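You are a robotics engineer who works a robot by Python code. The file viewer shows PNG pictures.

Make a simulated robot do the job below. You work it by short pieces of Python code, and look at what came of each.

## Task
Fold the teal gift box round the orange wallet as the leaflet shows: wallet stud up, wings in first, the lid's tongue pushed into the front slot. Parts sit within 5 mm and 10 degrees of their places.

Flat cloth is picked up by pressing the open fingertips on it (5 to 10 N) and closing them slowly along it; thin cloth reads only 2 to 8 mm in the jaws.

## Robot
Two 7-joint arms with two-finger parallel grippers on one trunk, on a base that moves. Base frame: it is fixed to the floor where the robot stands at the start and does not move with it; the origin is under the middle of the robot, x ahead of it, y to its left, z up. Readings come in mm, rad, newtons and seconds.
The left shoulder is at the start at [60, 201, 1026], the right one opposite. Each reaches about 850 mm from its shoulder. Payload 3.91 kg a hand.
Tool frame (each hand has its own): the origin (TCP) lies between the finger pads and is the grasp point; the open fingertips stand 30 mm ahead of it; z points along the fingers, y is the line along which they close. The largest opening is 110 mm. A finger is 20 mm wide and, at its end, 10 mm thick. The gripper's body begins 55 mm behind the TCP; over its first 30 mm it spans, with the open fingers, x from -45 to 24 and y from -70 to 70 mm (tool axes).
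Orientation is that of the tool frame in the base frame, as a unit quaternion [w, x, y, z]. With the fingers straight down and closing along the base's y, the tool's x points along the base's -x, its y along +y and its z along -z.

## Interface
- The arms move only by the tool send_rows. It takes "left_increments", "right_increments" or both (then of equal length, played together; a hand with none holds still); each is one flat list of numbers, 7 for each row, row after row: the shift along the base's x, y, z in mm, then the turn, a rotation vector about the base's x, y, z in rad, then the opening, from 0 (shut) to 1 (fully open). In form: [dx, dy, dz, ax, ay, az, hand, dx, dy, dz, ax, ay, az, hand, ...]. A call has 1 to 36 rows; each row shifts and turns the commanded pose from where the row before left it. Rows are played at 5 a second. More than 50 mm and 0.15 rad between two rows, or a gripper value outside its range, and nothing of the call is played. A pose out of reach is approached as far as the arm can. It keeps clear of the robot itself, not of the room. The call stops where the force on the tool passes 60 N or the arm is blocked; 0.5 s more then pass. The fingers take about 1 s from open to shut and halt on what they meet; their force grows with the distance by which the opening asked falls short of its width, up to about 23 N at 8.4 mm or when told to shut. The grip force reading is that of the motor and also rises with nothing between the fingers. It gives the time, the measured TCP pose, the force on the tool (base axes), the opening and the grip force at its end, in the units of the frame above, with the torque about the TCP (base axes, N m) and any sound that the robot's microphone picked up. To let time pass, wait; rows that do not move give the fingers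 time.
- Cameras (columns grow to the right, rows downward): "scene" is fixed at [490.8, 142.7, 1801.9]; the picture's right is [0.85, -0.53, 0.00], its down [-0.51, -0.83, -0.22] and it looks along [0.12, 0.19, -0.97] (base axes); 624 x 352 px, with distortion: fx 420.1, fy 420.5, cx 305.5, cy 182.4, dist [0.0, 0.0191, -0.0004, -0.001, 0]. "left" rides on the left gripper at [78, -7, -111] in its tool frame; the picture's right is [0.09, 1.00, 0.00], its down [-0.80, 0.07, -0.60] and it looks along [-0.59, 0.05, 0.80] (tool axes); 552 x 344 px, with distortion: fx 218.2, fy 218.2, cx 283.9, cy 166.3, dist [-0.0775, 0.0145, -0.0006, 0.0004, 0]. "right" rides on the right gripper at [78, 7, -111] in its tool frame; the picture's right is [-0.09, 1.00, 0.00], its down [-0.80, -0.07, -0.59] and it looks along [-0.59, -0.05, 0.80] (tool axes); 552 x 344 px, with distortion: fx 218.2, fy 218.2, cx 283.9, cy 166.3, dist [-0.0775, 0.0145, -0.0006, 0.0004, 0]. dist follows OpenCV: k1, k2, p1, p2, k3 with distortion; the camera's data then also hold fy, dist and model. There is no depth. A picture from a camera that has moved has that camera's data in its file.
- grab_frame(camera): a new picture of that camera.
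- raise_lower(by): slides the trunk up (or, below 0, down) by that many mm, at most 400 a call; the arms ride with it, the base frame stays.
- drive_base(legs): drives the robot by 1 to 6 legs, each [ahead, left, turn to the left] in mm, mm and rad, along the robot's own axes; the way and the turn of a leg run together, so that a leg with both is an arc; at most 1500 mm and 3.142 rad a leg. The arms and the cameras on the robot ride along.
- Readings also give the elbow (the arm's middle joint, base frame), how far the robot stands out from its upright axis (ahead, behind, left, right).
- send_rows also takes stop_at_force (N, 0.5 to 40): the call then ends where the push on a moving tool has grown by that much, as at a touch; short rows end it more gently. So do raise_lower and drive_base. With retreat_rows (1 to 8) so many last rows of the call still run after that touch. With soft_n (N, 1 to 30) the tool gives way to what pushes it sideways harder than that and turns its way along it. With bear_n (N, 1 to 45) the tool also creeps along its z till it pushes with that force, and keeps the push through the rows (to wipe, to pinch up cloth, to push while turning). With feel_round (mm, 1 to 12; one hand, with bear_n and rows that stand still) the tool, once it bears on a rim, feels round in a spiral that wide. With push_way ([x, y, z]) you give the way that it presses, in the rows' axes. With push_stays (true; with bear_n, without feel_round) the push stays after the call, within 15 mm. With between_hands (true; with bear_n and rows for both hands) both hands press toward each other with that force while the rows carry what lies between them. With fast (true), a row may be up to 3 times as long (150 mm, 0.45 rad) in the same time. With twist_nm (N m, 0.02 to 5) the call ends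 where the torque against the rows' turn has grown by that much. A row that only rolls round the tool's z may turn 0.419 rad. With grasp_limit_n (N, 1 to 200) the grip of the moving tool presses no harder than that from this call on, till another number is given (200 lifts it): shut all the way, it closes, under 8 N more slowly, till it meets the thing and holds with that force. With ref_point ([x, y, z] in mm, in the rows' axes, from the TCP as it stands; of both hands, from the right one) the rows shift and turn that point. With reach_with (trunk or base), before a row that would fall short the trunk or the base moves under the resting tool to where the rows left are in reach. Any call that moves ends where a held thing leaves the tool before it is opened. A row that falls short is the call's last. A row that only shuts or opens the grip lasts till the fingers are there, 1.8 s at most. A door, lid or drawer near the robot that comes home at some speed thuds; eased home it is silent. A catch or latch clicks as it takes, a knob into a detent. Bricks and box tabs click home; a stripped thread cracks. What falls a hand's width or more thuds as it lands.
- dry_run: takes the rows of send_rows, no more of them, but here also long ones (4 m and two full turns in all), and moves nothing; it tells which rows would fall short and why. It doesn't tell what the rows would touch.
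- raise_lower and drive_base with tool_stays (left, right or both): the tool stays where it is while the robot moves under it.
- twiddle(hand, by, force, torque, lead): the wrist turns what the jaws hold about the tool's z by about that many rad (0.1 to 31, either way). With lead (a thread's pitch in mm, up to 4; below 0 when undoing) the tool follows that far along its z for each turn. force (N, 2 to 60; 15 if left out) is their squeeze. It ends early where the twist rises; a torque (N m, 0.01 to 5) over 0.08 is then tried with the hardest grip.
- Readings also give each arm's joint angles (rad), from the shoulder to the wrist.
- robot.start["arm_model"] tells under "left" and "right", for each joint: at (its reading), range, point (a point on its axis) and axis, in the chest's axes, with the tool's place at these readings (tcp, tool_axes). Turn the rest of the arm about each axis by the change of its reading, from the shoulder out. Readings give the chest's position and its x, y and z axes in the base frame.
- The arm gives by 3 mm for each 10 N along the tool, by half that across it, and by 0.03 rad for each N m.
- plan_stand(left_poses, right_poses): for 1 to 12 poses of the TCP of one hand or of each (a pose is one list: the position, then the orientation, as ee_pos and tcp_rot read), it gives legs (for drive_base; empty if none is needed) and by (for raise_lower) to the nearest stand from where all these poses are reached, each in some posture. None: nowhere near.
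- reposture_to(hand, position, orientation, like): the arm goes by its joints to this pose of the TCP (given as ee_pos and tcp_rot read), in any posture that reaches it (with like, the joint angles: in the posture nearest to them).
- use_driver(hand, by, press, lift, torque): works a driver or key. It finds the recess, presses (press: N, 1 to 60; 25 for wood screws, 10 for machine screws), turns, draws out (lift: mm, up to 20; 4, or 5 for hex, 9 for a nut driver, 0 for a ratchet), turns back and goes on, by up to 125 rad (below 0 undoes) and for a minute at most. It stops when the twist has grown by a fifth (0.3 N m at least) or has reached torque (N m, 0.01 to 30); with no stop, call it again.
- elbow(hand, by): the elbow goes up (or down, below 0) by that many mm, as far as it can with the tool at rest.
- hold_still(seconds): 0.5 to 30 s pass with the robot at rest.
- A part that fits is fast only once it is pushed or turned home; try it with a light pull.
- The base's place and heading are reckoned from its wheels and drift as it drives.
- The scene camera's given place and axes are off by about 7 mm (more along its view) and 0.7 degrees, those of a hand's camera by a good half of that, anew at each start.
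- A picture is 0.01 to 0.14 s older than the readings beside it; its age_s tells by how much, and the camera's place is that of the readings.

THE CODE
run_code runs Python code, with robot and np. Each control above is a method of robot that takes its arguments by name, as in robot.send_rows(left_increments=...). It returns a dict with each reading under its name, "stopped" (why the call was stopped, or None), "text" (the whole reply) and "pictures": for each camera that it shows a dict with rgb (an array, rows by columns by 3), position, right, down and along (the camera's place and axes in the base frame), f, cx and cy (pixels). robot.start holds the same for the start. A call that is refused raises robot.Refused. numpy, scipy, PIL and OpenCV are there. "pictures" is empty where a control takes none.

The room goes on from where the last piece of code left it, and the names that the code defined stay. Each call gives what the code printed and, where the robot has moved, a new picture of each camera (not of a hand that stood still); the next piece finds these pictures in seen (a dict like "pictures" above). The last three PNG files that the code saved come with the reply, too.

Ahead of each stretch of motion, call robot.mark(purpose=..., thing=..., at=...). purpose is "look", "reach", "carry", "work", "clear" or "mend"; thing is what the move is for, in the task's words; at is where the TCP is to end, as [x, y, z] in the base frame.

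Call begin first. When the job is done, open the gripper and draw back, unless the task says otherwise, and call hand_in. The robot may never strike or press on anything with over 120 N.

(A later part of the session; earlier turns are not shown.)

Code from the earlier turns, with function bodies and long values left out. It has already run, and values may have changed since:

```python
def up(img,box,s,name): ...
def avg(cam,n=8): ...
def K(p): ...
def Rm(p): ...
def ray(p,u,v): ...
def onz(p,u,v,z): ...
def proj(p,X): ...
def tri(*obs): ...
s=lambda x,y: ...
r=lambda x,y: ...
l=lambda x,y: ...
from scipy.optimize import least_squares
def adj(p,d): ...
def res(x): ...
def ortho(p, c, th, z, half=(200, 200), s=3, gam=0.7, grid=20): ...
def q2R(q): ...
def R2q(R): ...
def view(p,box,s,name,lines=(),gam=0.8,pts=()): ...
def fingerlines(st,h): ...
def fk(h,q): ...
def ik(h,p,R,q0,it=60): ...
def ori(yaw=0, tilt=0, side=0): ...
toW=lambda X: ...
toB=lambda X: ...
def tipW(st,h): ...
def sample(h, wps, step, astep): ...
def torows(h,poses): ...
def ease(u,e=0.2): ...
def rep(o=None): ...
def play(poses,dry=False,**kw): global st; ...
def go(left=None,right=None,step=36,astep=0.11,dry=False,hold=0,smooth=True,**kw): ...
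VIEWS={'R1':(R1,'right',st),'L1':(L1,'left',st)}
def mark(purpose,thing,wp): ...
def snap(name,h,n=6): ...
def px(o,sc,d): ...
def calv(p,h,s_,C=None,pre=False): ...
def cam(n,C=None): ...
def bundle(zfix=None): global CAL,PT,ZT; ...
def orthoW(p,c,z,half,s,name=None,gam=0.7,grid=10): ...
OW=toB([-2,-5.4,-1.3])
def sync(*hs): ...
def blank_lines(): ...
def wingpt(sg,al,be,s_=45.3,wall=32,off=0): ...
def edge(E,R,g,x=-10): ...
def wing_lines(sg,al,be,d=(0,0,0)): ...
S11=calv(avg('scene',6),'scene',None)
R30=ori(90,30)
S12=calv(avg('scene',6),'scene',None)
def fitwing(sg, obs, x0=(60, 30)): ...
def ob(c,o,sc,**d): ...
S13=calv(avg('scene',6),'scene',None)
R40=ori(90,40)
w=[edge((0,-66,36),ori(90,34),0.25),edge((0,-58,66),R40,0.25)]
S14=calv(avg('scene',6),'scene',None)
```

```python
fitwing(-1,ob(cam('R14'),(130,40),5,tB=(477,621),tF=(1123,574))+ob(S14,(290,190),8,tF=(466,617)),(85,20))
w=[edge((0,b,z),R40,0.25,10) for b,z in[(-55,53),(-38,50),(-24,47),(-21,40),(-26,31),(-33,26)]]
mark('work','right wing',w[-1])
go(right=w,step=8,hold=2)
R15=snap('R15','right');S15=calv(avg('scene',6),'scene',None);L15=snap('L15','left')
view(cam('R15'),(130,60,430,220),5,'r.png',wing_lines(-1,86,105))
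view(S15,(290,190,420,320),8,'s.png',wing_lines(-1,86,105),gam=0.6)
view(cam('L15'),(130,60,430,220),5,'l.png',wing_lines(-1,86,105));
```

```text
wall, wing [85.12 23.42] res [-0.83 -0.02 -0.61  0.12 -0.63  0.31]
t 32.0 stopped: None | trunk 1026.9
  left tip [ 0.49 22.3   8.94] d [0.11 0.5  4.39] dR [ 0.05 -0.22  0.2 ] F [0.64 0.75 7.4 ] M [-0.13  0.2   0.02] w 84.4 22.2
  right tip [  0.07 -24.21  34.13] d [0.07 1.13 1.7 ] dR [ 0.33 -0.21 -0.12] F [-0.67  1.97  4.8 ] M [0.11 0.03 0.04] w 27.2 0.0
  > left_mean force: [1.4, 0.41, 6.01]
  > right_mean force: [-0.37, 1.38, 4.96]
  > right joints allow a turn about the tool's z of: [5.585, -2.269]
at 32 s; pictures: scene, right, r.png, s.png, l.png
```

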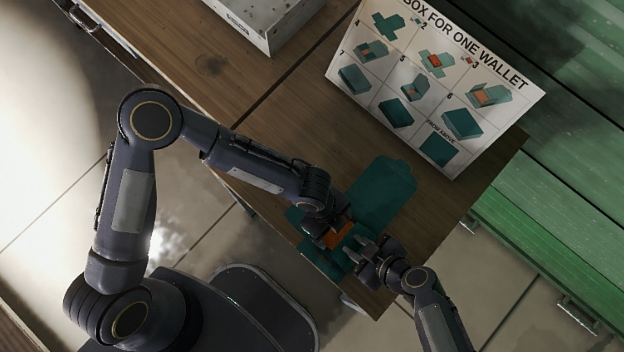

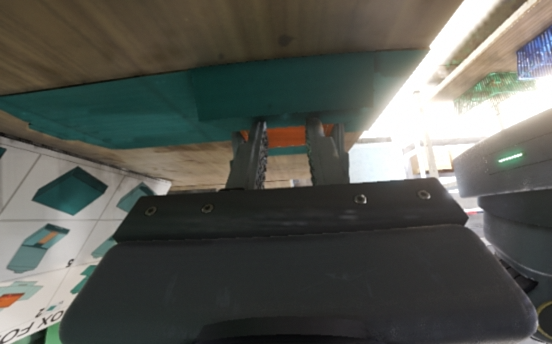

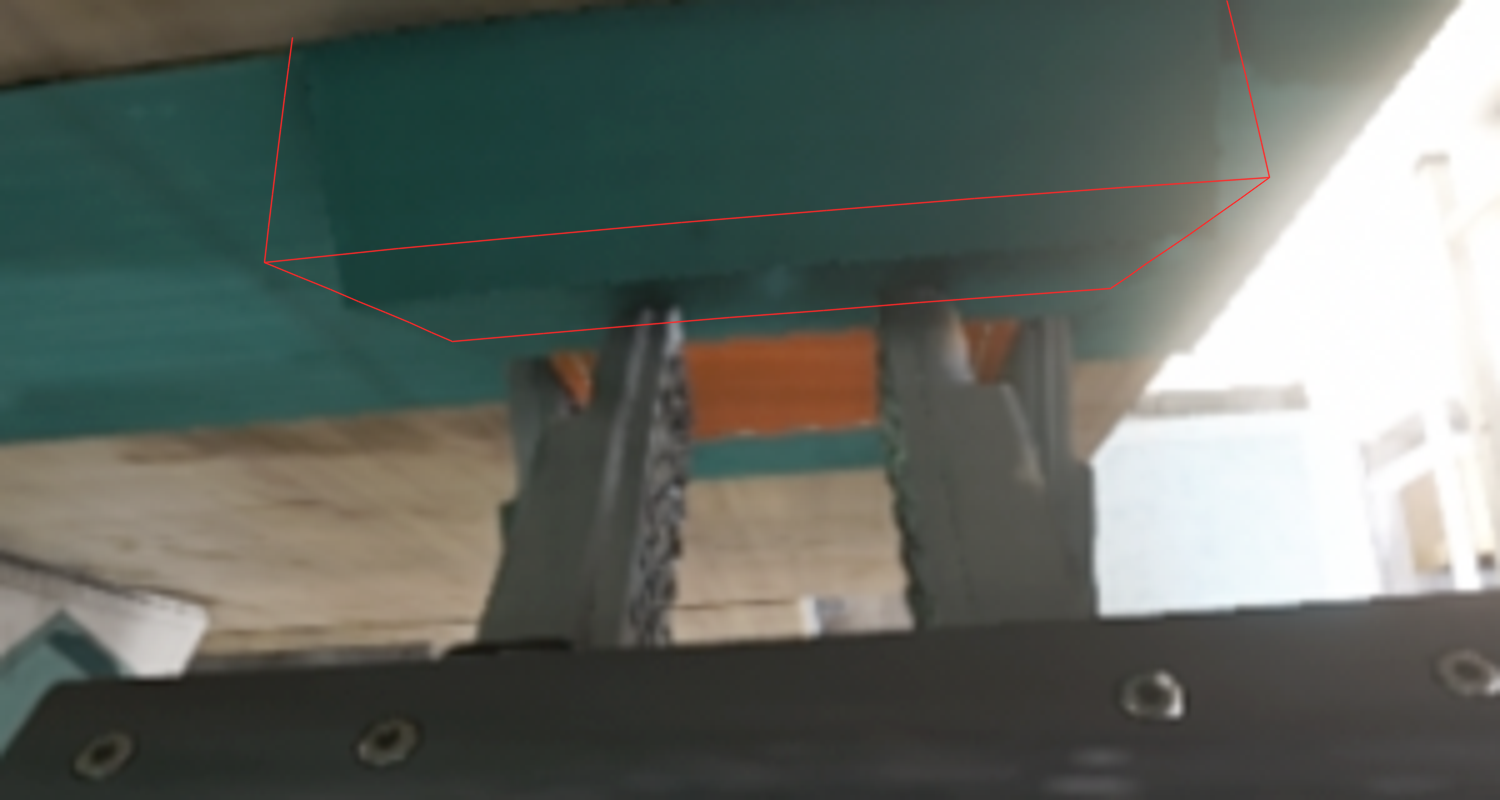

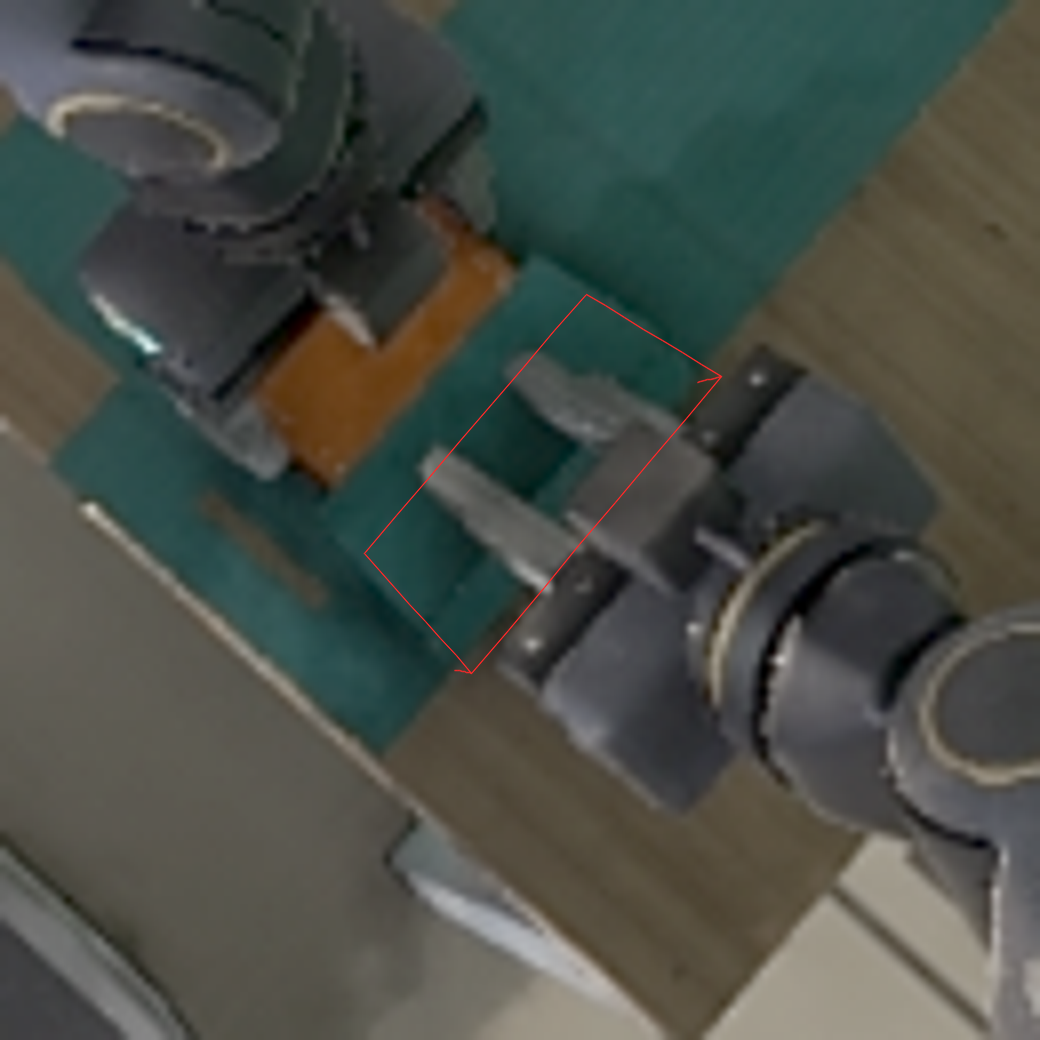

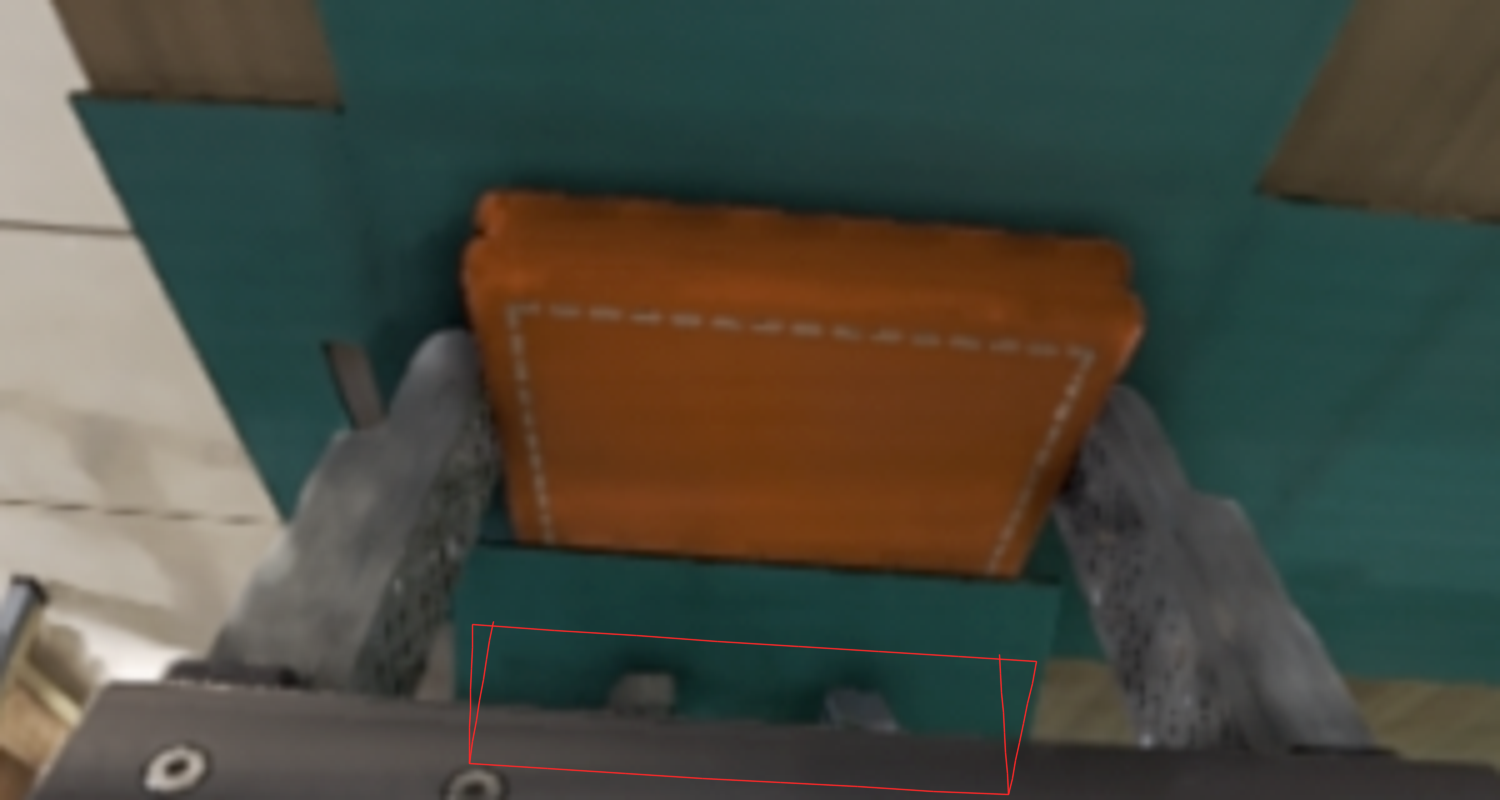

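```python
fitwing(-1,ob(cam('L15'),(130,60),5,tF=(466,540),tB=(1060,579))+ob(cam('R15'),(130,60),5,cB=(343,305),cF=(1220,235)),(110,80))
w=[edge((0,b,z),R40,0.25,10) for b,z in[(-38,27),(-44,27.3),(-50,26.8)]]
mark('work','right wing',w[-1])
go(right=w,step=4,hold=2)
R16=snap('R16','right');S16=calv(avg('scene',6),'scene',None);L16=snap('L16','left')
view(cam('R16'),(130,60,430,220),5,'r.png',wing_lines(-1,84,113))
view(S16,(290,190,420,320),8,'s.png',wing_lines(-1,84,113),gam=0.6)
view(cam('L16'),(130,60,430,220),5,'l.png',wing_lines(-1,84,113));
```

```text
wall, wing [117.87  77.92] res [-0.73 -0.39  0.38  0.03 -1.97 -1.49 -1.24 -1.92]
t 33.5 stopped: None | trunk 1026.9
  left tip [ 0.41 22.32  8.93] d [0.02 0.51 4.39] dR [ 0.07 -0.06  0.17] F [1.31 1.59 5.5 ] M [-0.12  0.24 -0.03] w 84.4 22.3
  right tip [ -0.32 -40.07  36.62] d [-0.32  2.27  3.39] dR [ 0.59 -0.2  -0.02] F [-0.38  1.89 10.4 ] M [ 0.2   0.1  -0.01] w 27.2 0.1
  > left_mean force: [1.49, 1.1, 5.91]
  > right_mean force: [-0.79, 1.47, 10.45]
  > right joints allow a turn about the tool's z of: [5.585, -2.269]
at 34 s; pictures: scene, right, r.png, s.png, l.png
```

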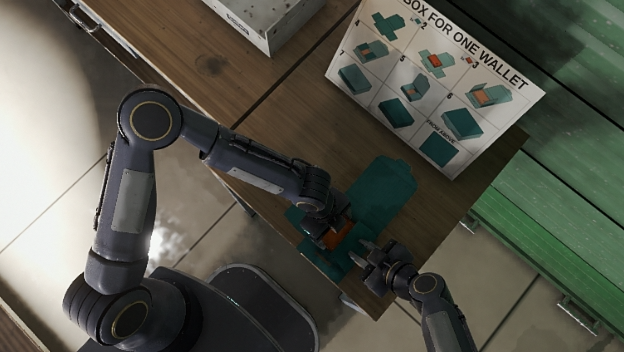

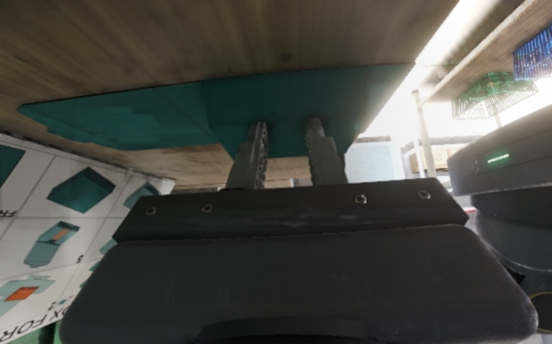

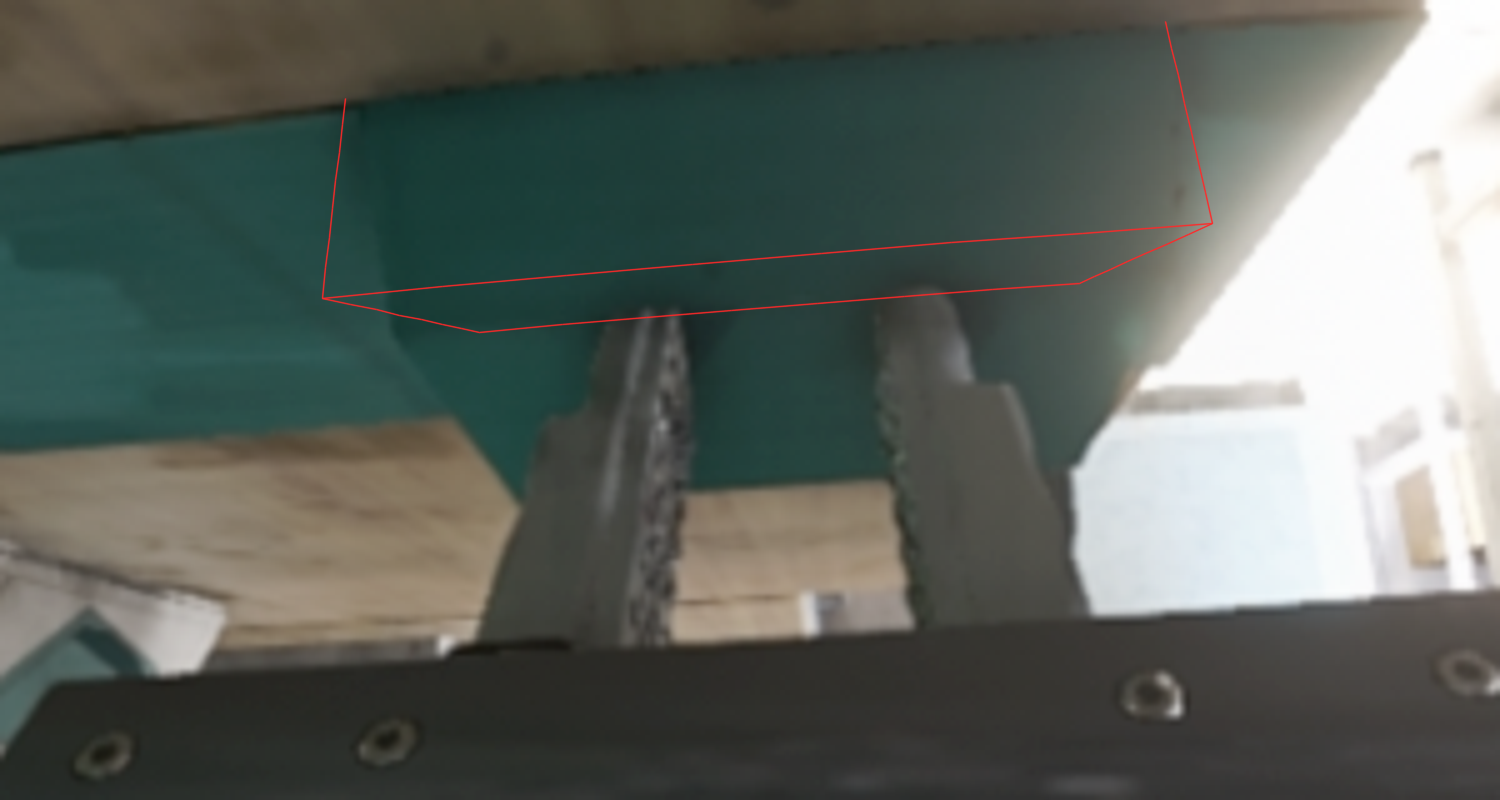

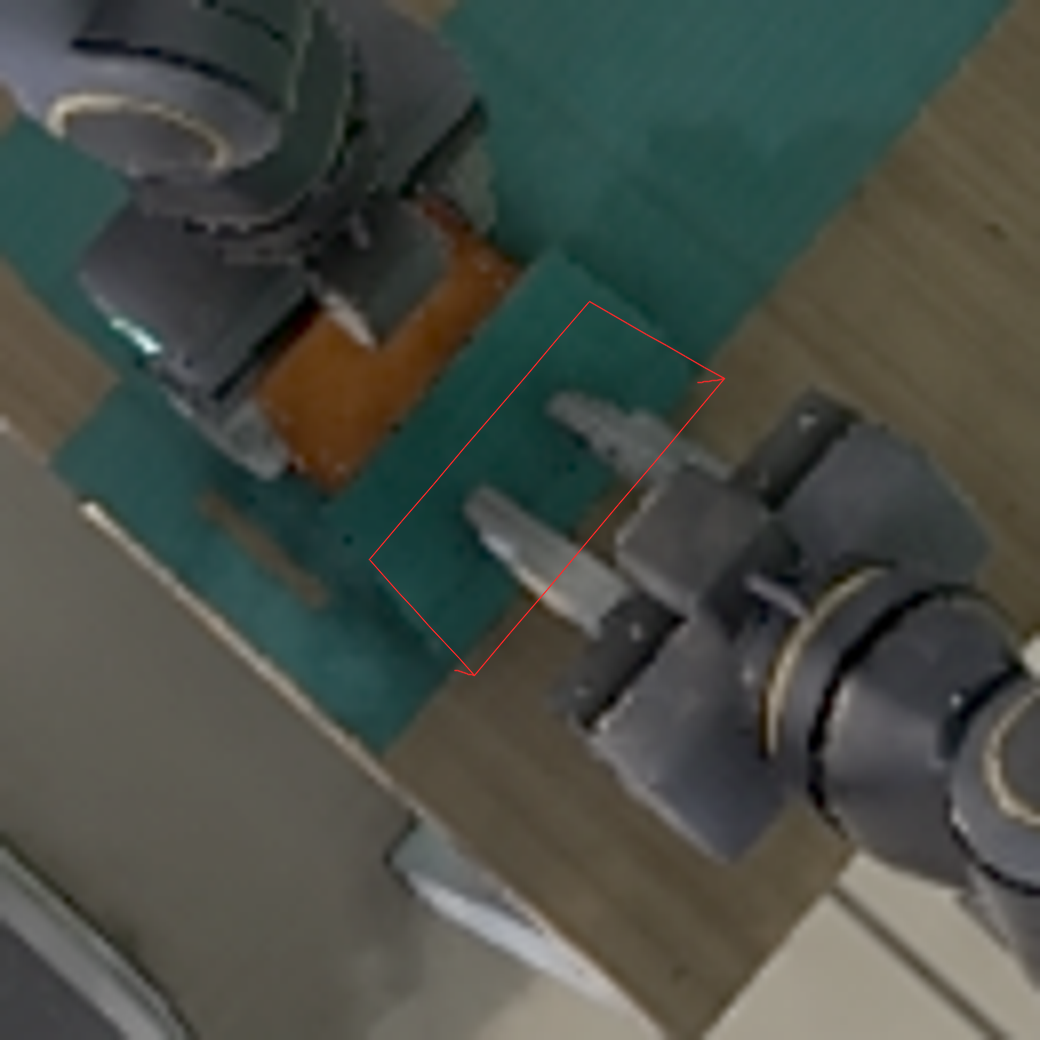

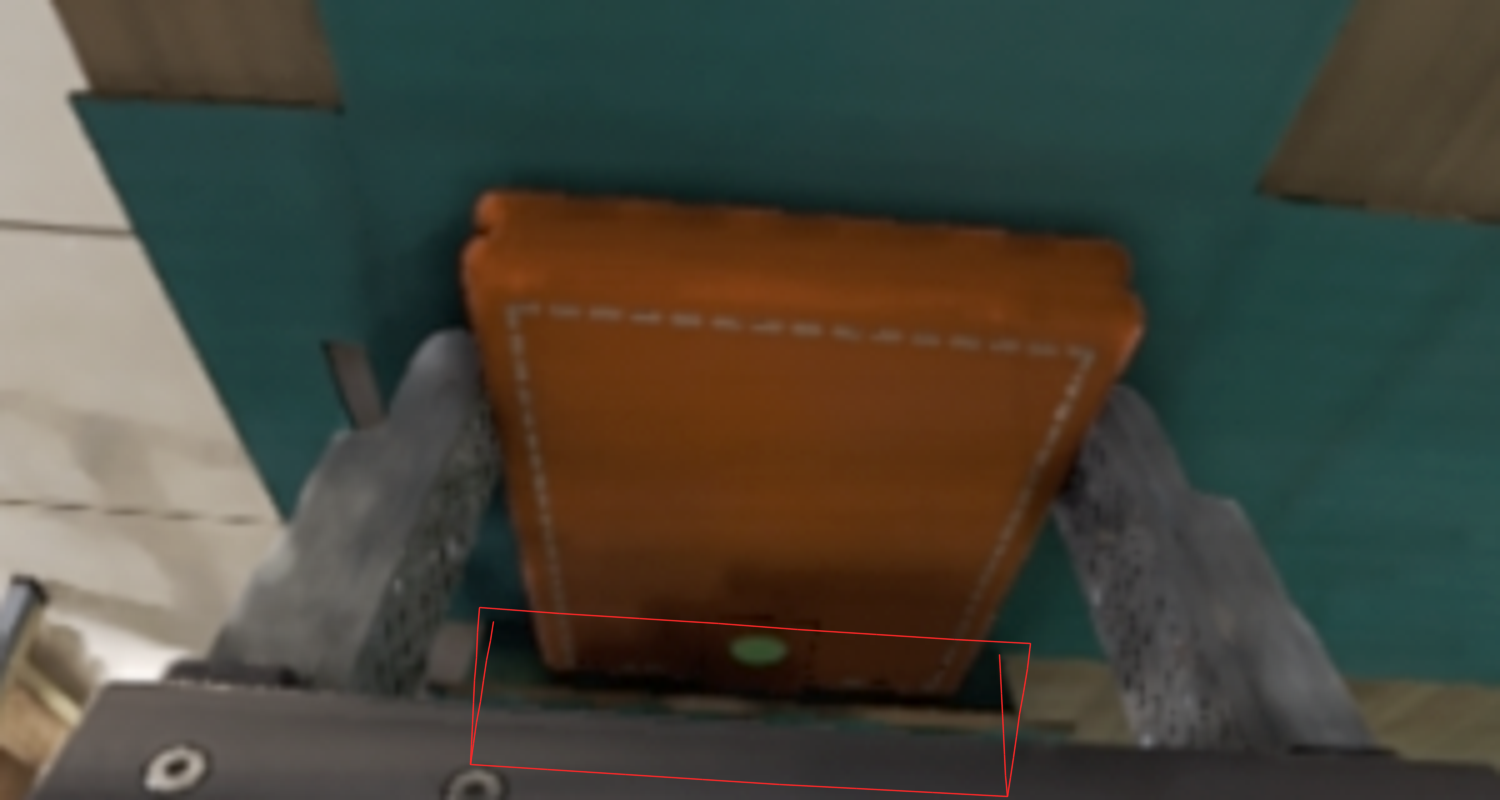

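```python
R52=ori(90,52)
w=[edge((0,b,z),ori(90,t),0.25,10) for b,z,t in[(-42,29,42),(-25,24.5,47),(-10,20.3,51),(-3.5,18,52),(-3,16.5,52)]]
mark('mend','right wing',w[-1])
go(right=w,step=7,hold=3)
R17=snap('R17','right');S17=calv(avg('scene',6),'scene',None);L17=snap('L17','left')
view(S17,(290,190,420,320),8,'s.png',wing_lines(-1,104,86),gam=0.6)
view(cam('L17'),(130,60,430,220),5,'l.png',wing_lines(-1,104,86));
```

```text
t 35.6 stopped: None | trunk 1027.3
  left tip [ 0.39 25.28  9.35] d [0.   3.47 4.8 ] dR [ 0.56 -0.19 -0.15] F [0.72 6.67 7.4 ] M [ 0.12  0.08 -0.09] w 84.4 22.5
  right tip [-0.91  6.93 28.93] d [-0.91  3.77  4.55] dR [ 0.47 -0.23 -0.02] F [-0.31  1.76 11.5 ] M [ 0.27  0.06 -0.02] w 27.2 0.0
  > left_mean force: [-1.37, 5.92, 7.1]
  > right_mean force: [-0.92, 2.09, 11.08]
  > right joints allow a turn about the tool's z of: [5.585, -2.094]
at 36 s; pictures: scene, right, s.png, l.png
```

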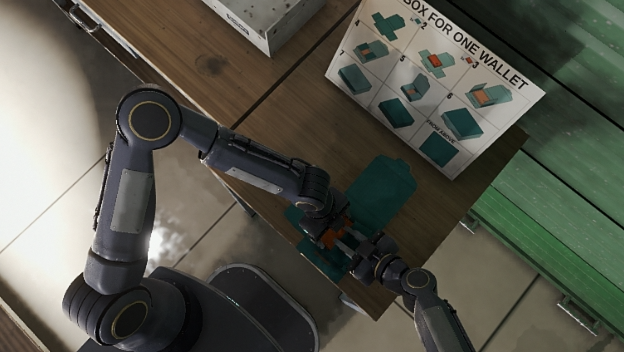

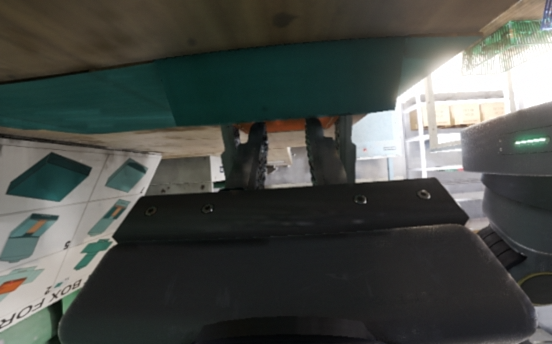

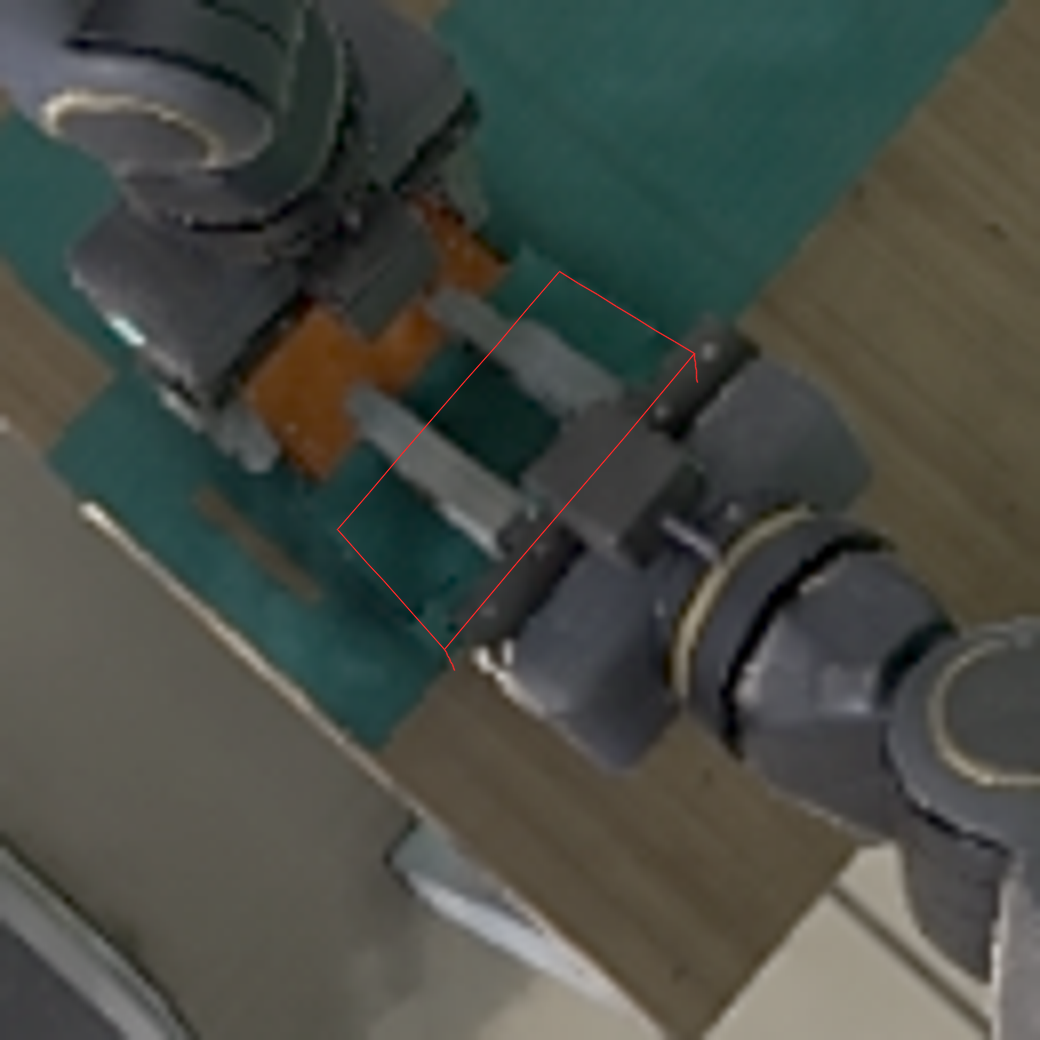

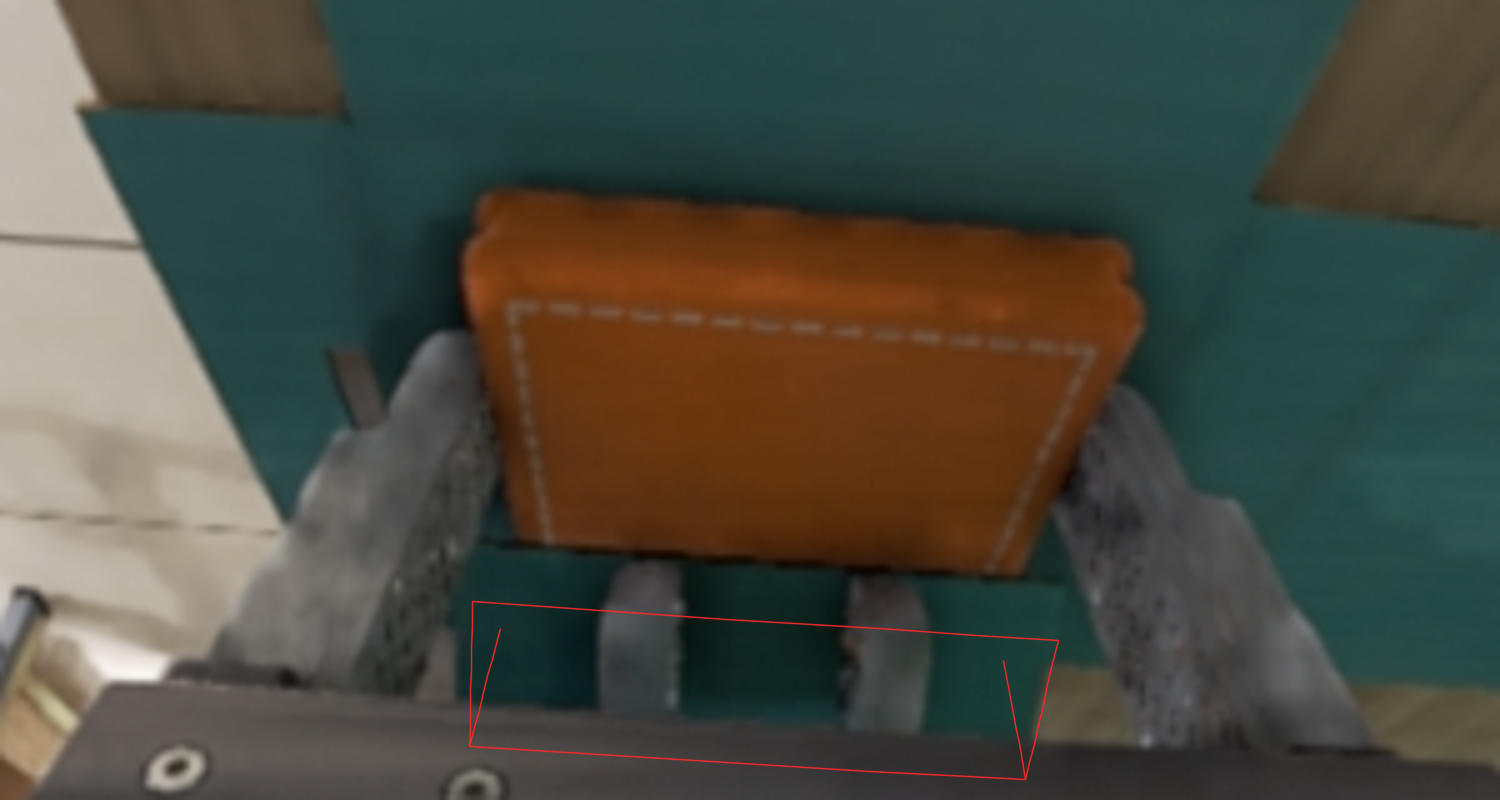

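```python
c=cam('L17')
for k,(x,y,z) in dict(fL=(78,108,1.2),bFL=(348,120,1.2),bBL=(1256,201,1.2),tF=(462,541,19),tB=(1064,580,19),stF=(513,305,17),stB=(1094,350,17)).items():print(k,toW(onz(c,130+x/5-.5,60+y/5-.5,OW[2]+z)))
c=cam('L15')
for k,(x,y,z) in dict(fL=(70,94,1.2),bFL=(343,108,1.2),bBL=(1258,190,1.2),tF=(466,540,19),tB=(1060,579,19),stF=(513,309,17),stB=(1092,354,17)).items():print(k,toW(onz(c,130+x/5-.5,60+y/5-.5,OW[2]+z)))
view(cam('L17'),(215,155,355,215),10,'l.png',gam=0.5)
view(cam('R17'),(150,80,420,170),6,'r.png',gam=0.5)
orthoW(S17,(50,0),1,(200,170),4,'s.png');
```

```text
fL [-92.28  64.86   1.2 ]
bFL [-58.22  65.46   1.2 ]
bBL [55.79 65.05  1.2 ]
tF [-50.86  -0.51  19.  ]
tB [48.05  0.15 19.  ]
stF [-36.81  51.66  17.  ]
stB [36.43 51.83 17.  ]
fL [-90.97  65.16   1.2 ]
bFL [-57.13  65.5    1.2 ]
bBL [56.28 65.23  1.2 ]
tF [-48.93  -2.07  19.  ]
tB [48.68 -1.53 19.  ]
stF [-35.66  49.45  17.  ]
stB [37.48 49.63 17.  ]
at 36 s; pictures: l.png, r.png, s.png
```

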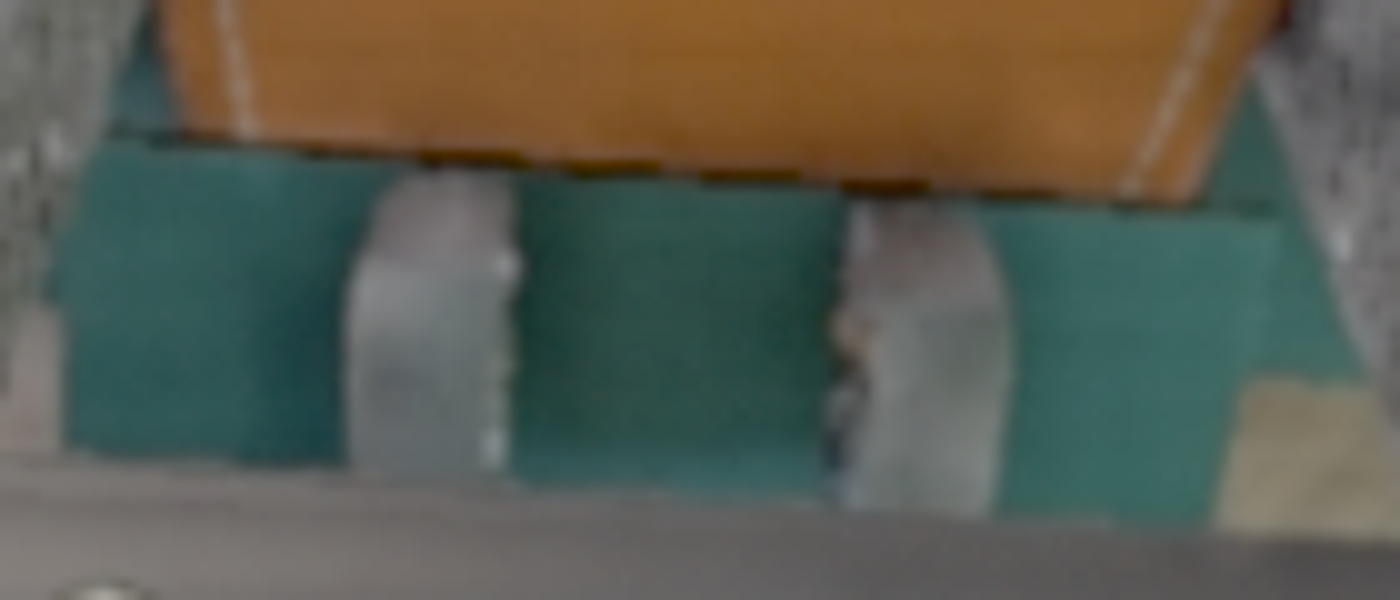

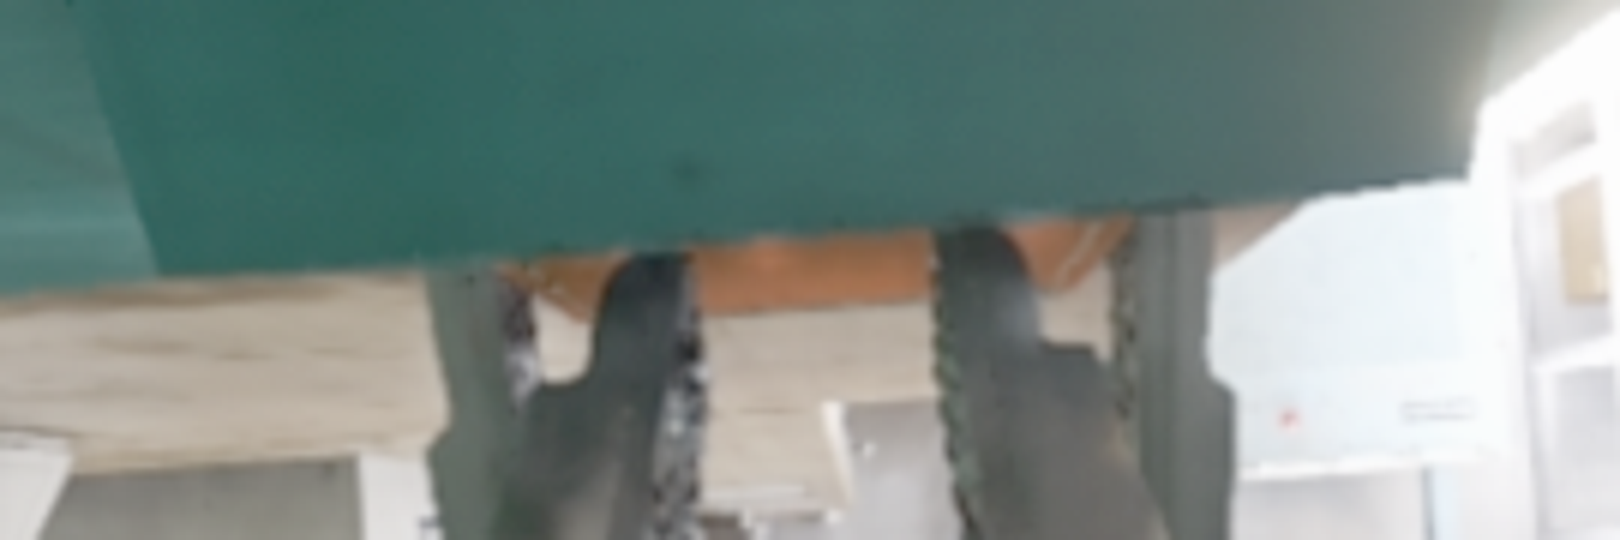

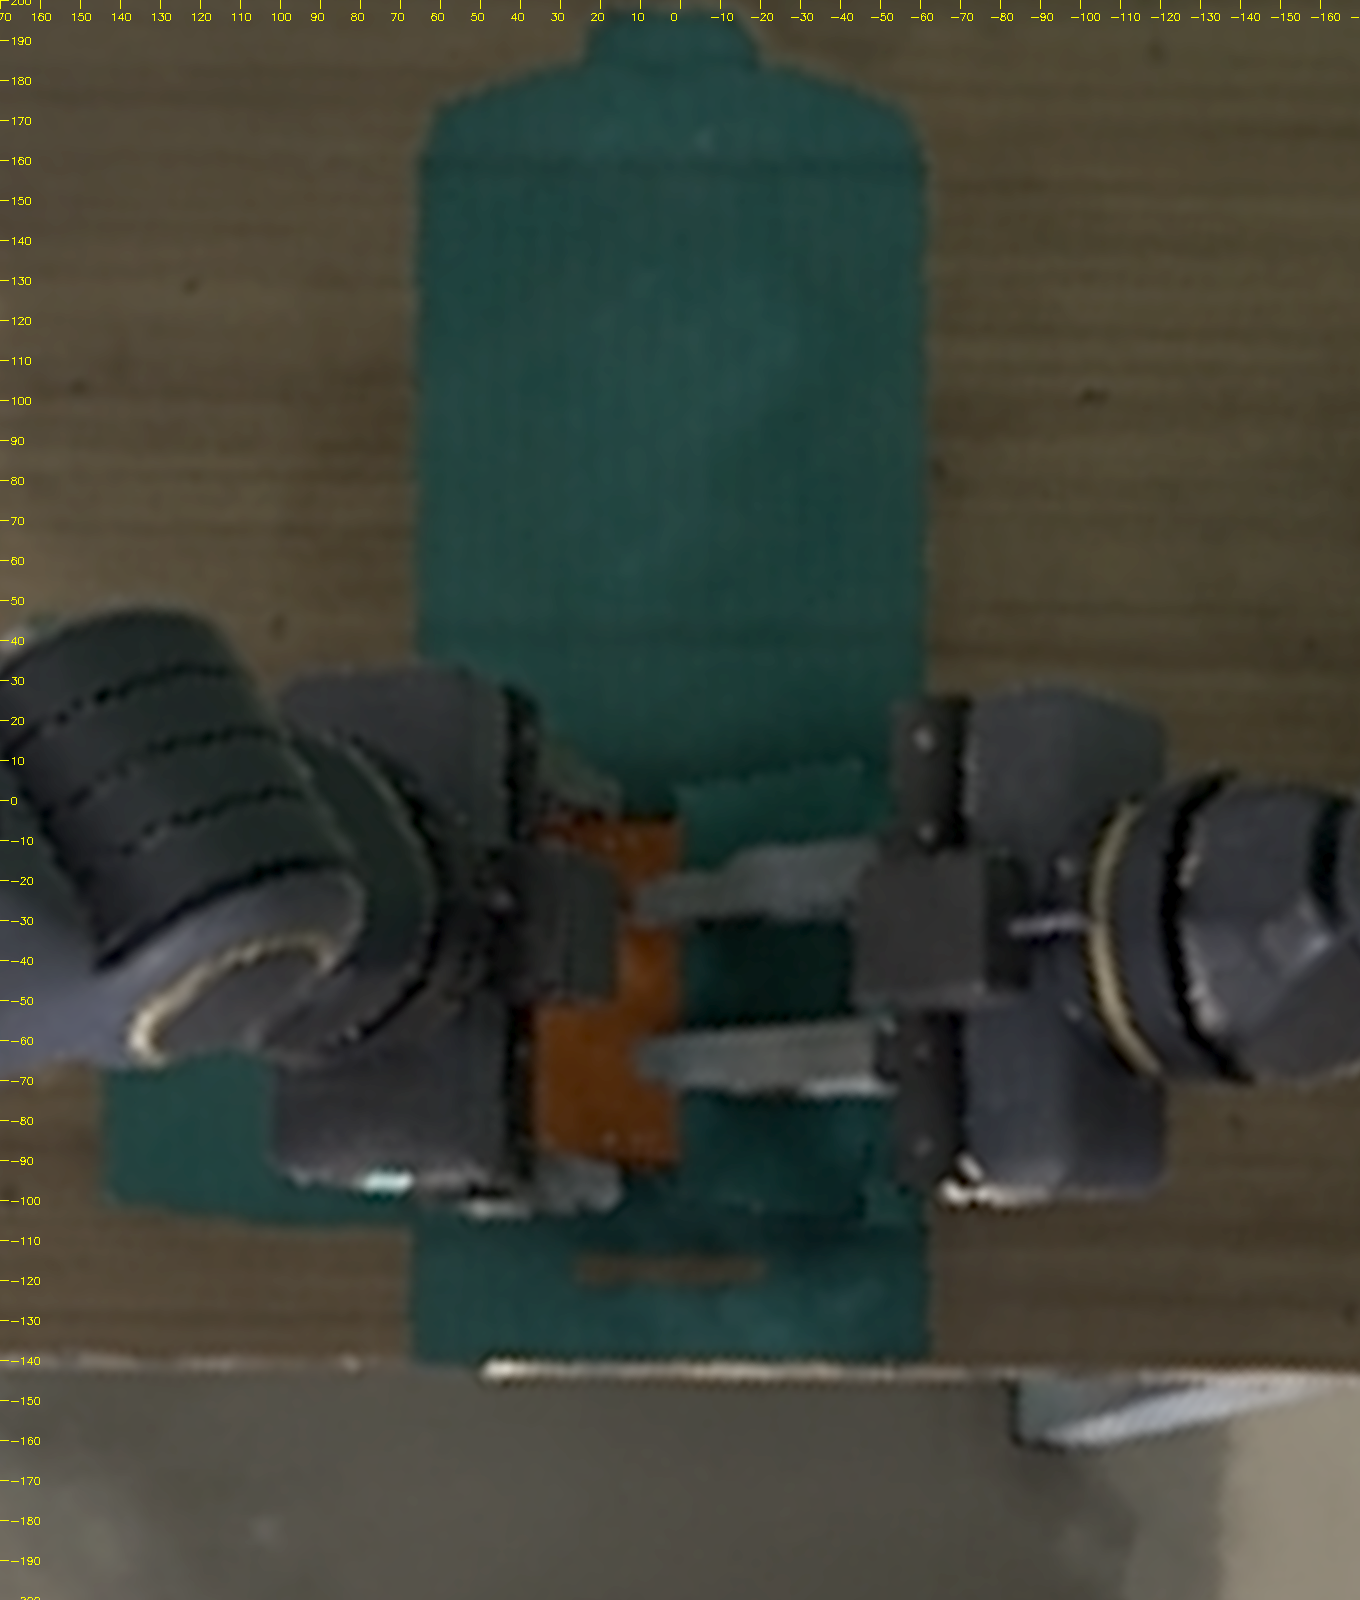

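```python
w=[edge((0,b,z),R52,0.25,10) for b,z in[(0,19),(4,18.2),(-3,18.2),(-14,18.2)]]
mark('work','right wing',w[-1])
go(right=w,step=4,hold=3,smooth=False)
def look(n):
    global Rn,Ln,Sn
    snap('R%d'%n,'right');snap('L%d'%n,'left');VIEWS['S%d'%n]=(avg('scene',6),'scene',None)
    Rn,Ln,Sn=cam('R%d'%n),cam('L%d'%n),cam('S%d'%n)
look(18);dB=np.array([0,1.5,0])
orthoW(Sn,(0,0),25,(110,150),4,'s.png')
view(Ln,(130,60,430,220),5,'l.png',wing_lines(-1,100,96,dB));view(Rn,(130,20,430,180),5,'r.png',wing_lines(-1,100,96,dB));
```

```text
t 37.7 stopped: None | trunk 1027.2
  left tip [ 0.13 25.46  8.75] d [-0.26  3.65  4.2 ] dR [ 0.56 -0.19 -0.15] F [0.66 3.98 7.  ] M [ 0.15  0.14 -0.09] w 84.4 22.1
  right tip [-0.04 -7.65 27.73] d [-0.04  0.19  1.65] dR [ 0.   -0.2  -0.14] F [-0.36  1.25  2.4 ] M [ 0.07 -0.01 -0.01] w 27.2 0.1
  > left_mean force: [-1.39, 3.67, 7.07]
  > right_mean force: [1.2, 2.25, 2.49]
  > right joints allow a turn about the tool's z of: [5.585, -2.094]
at 38 s; pictures: scene, right, s.png, l.png, r.png
```

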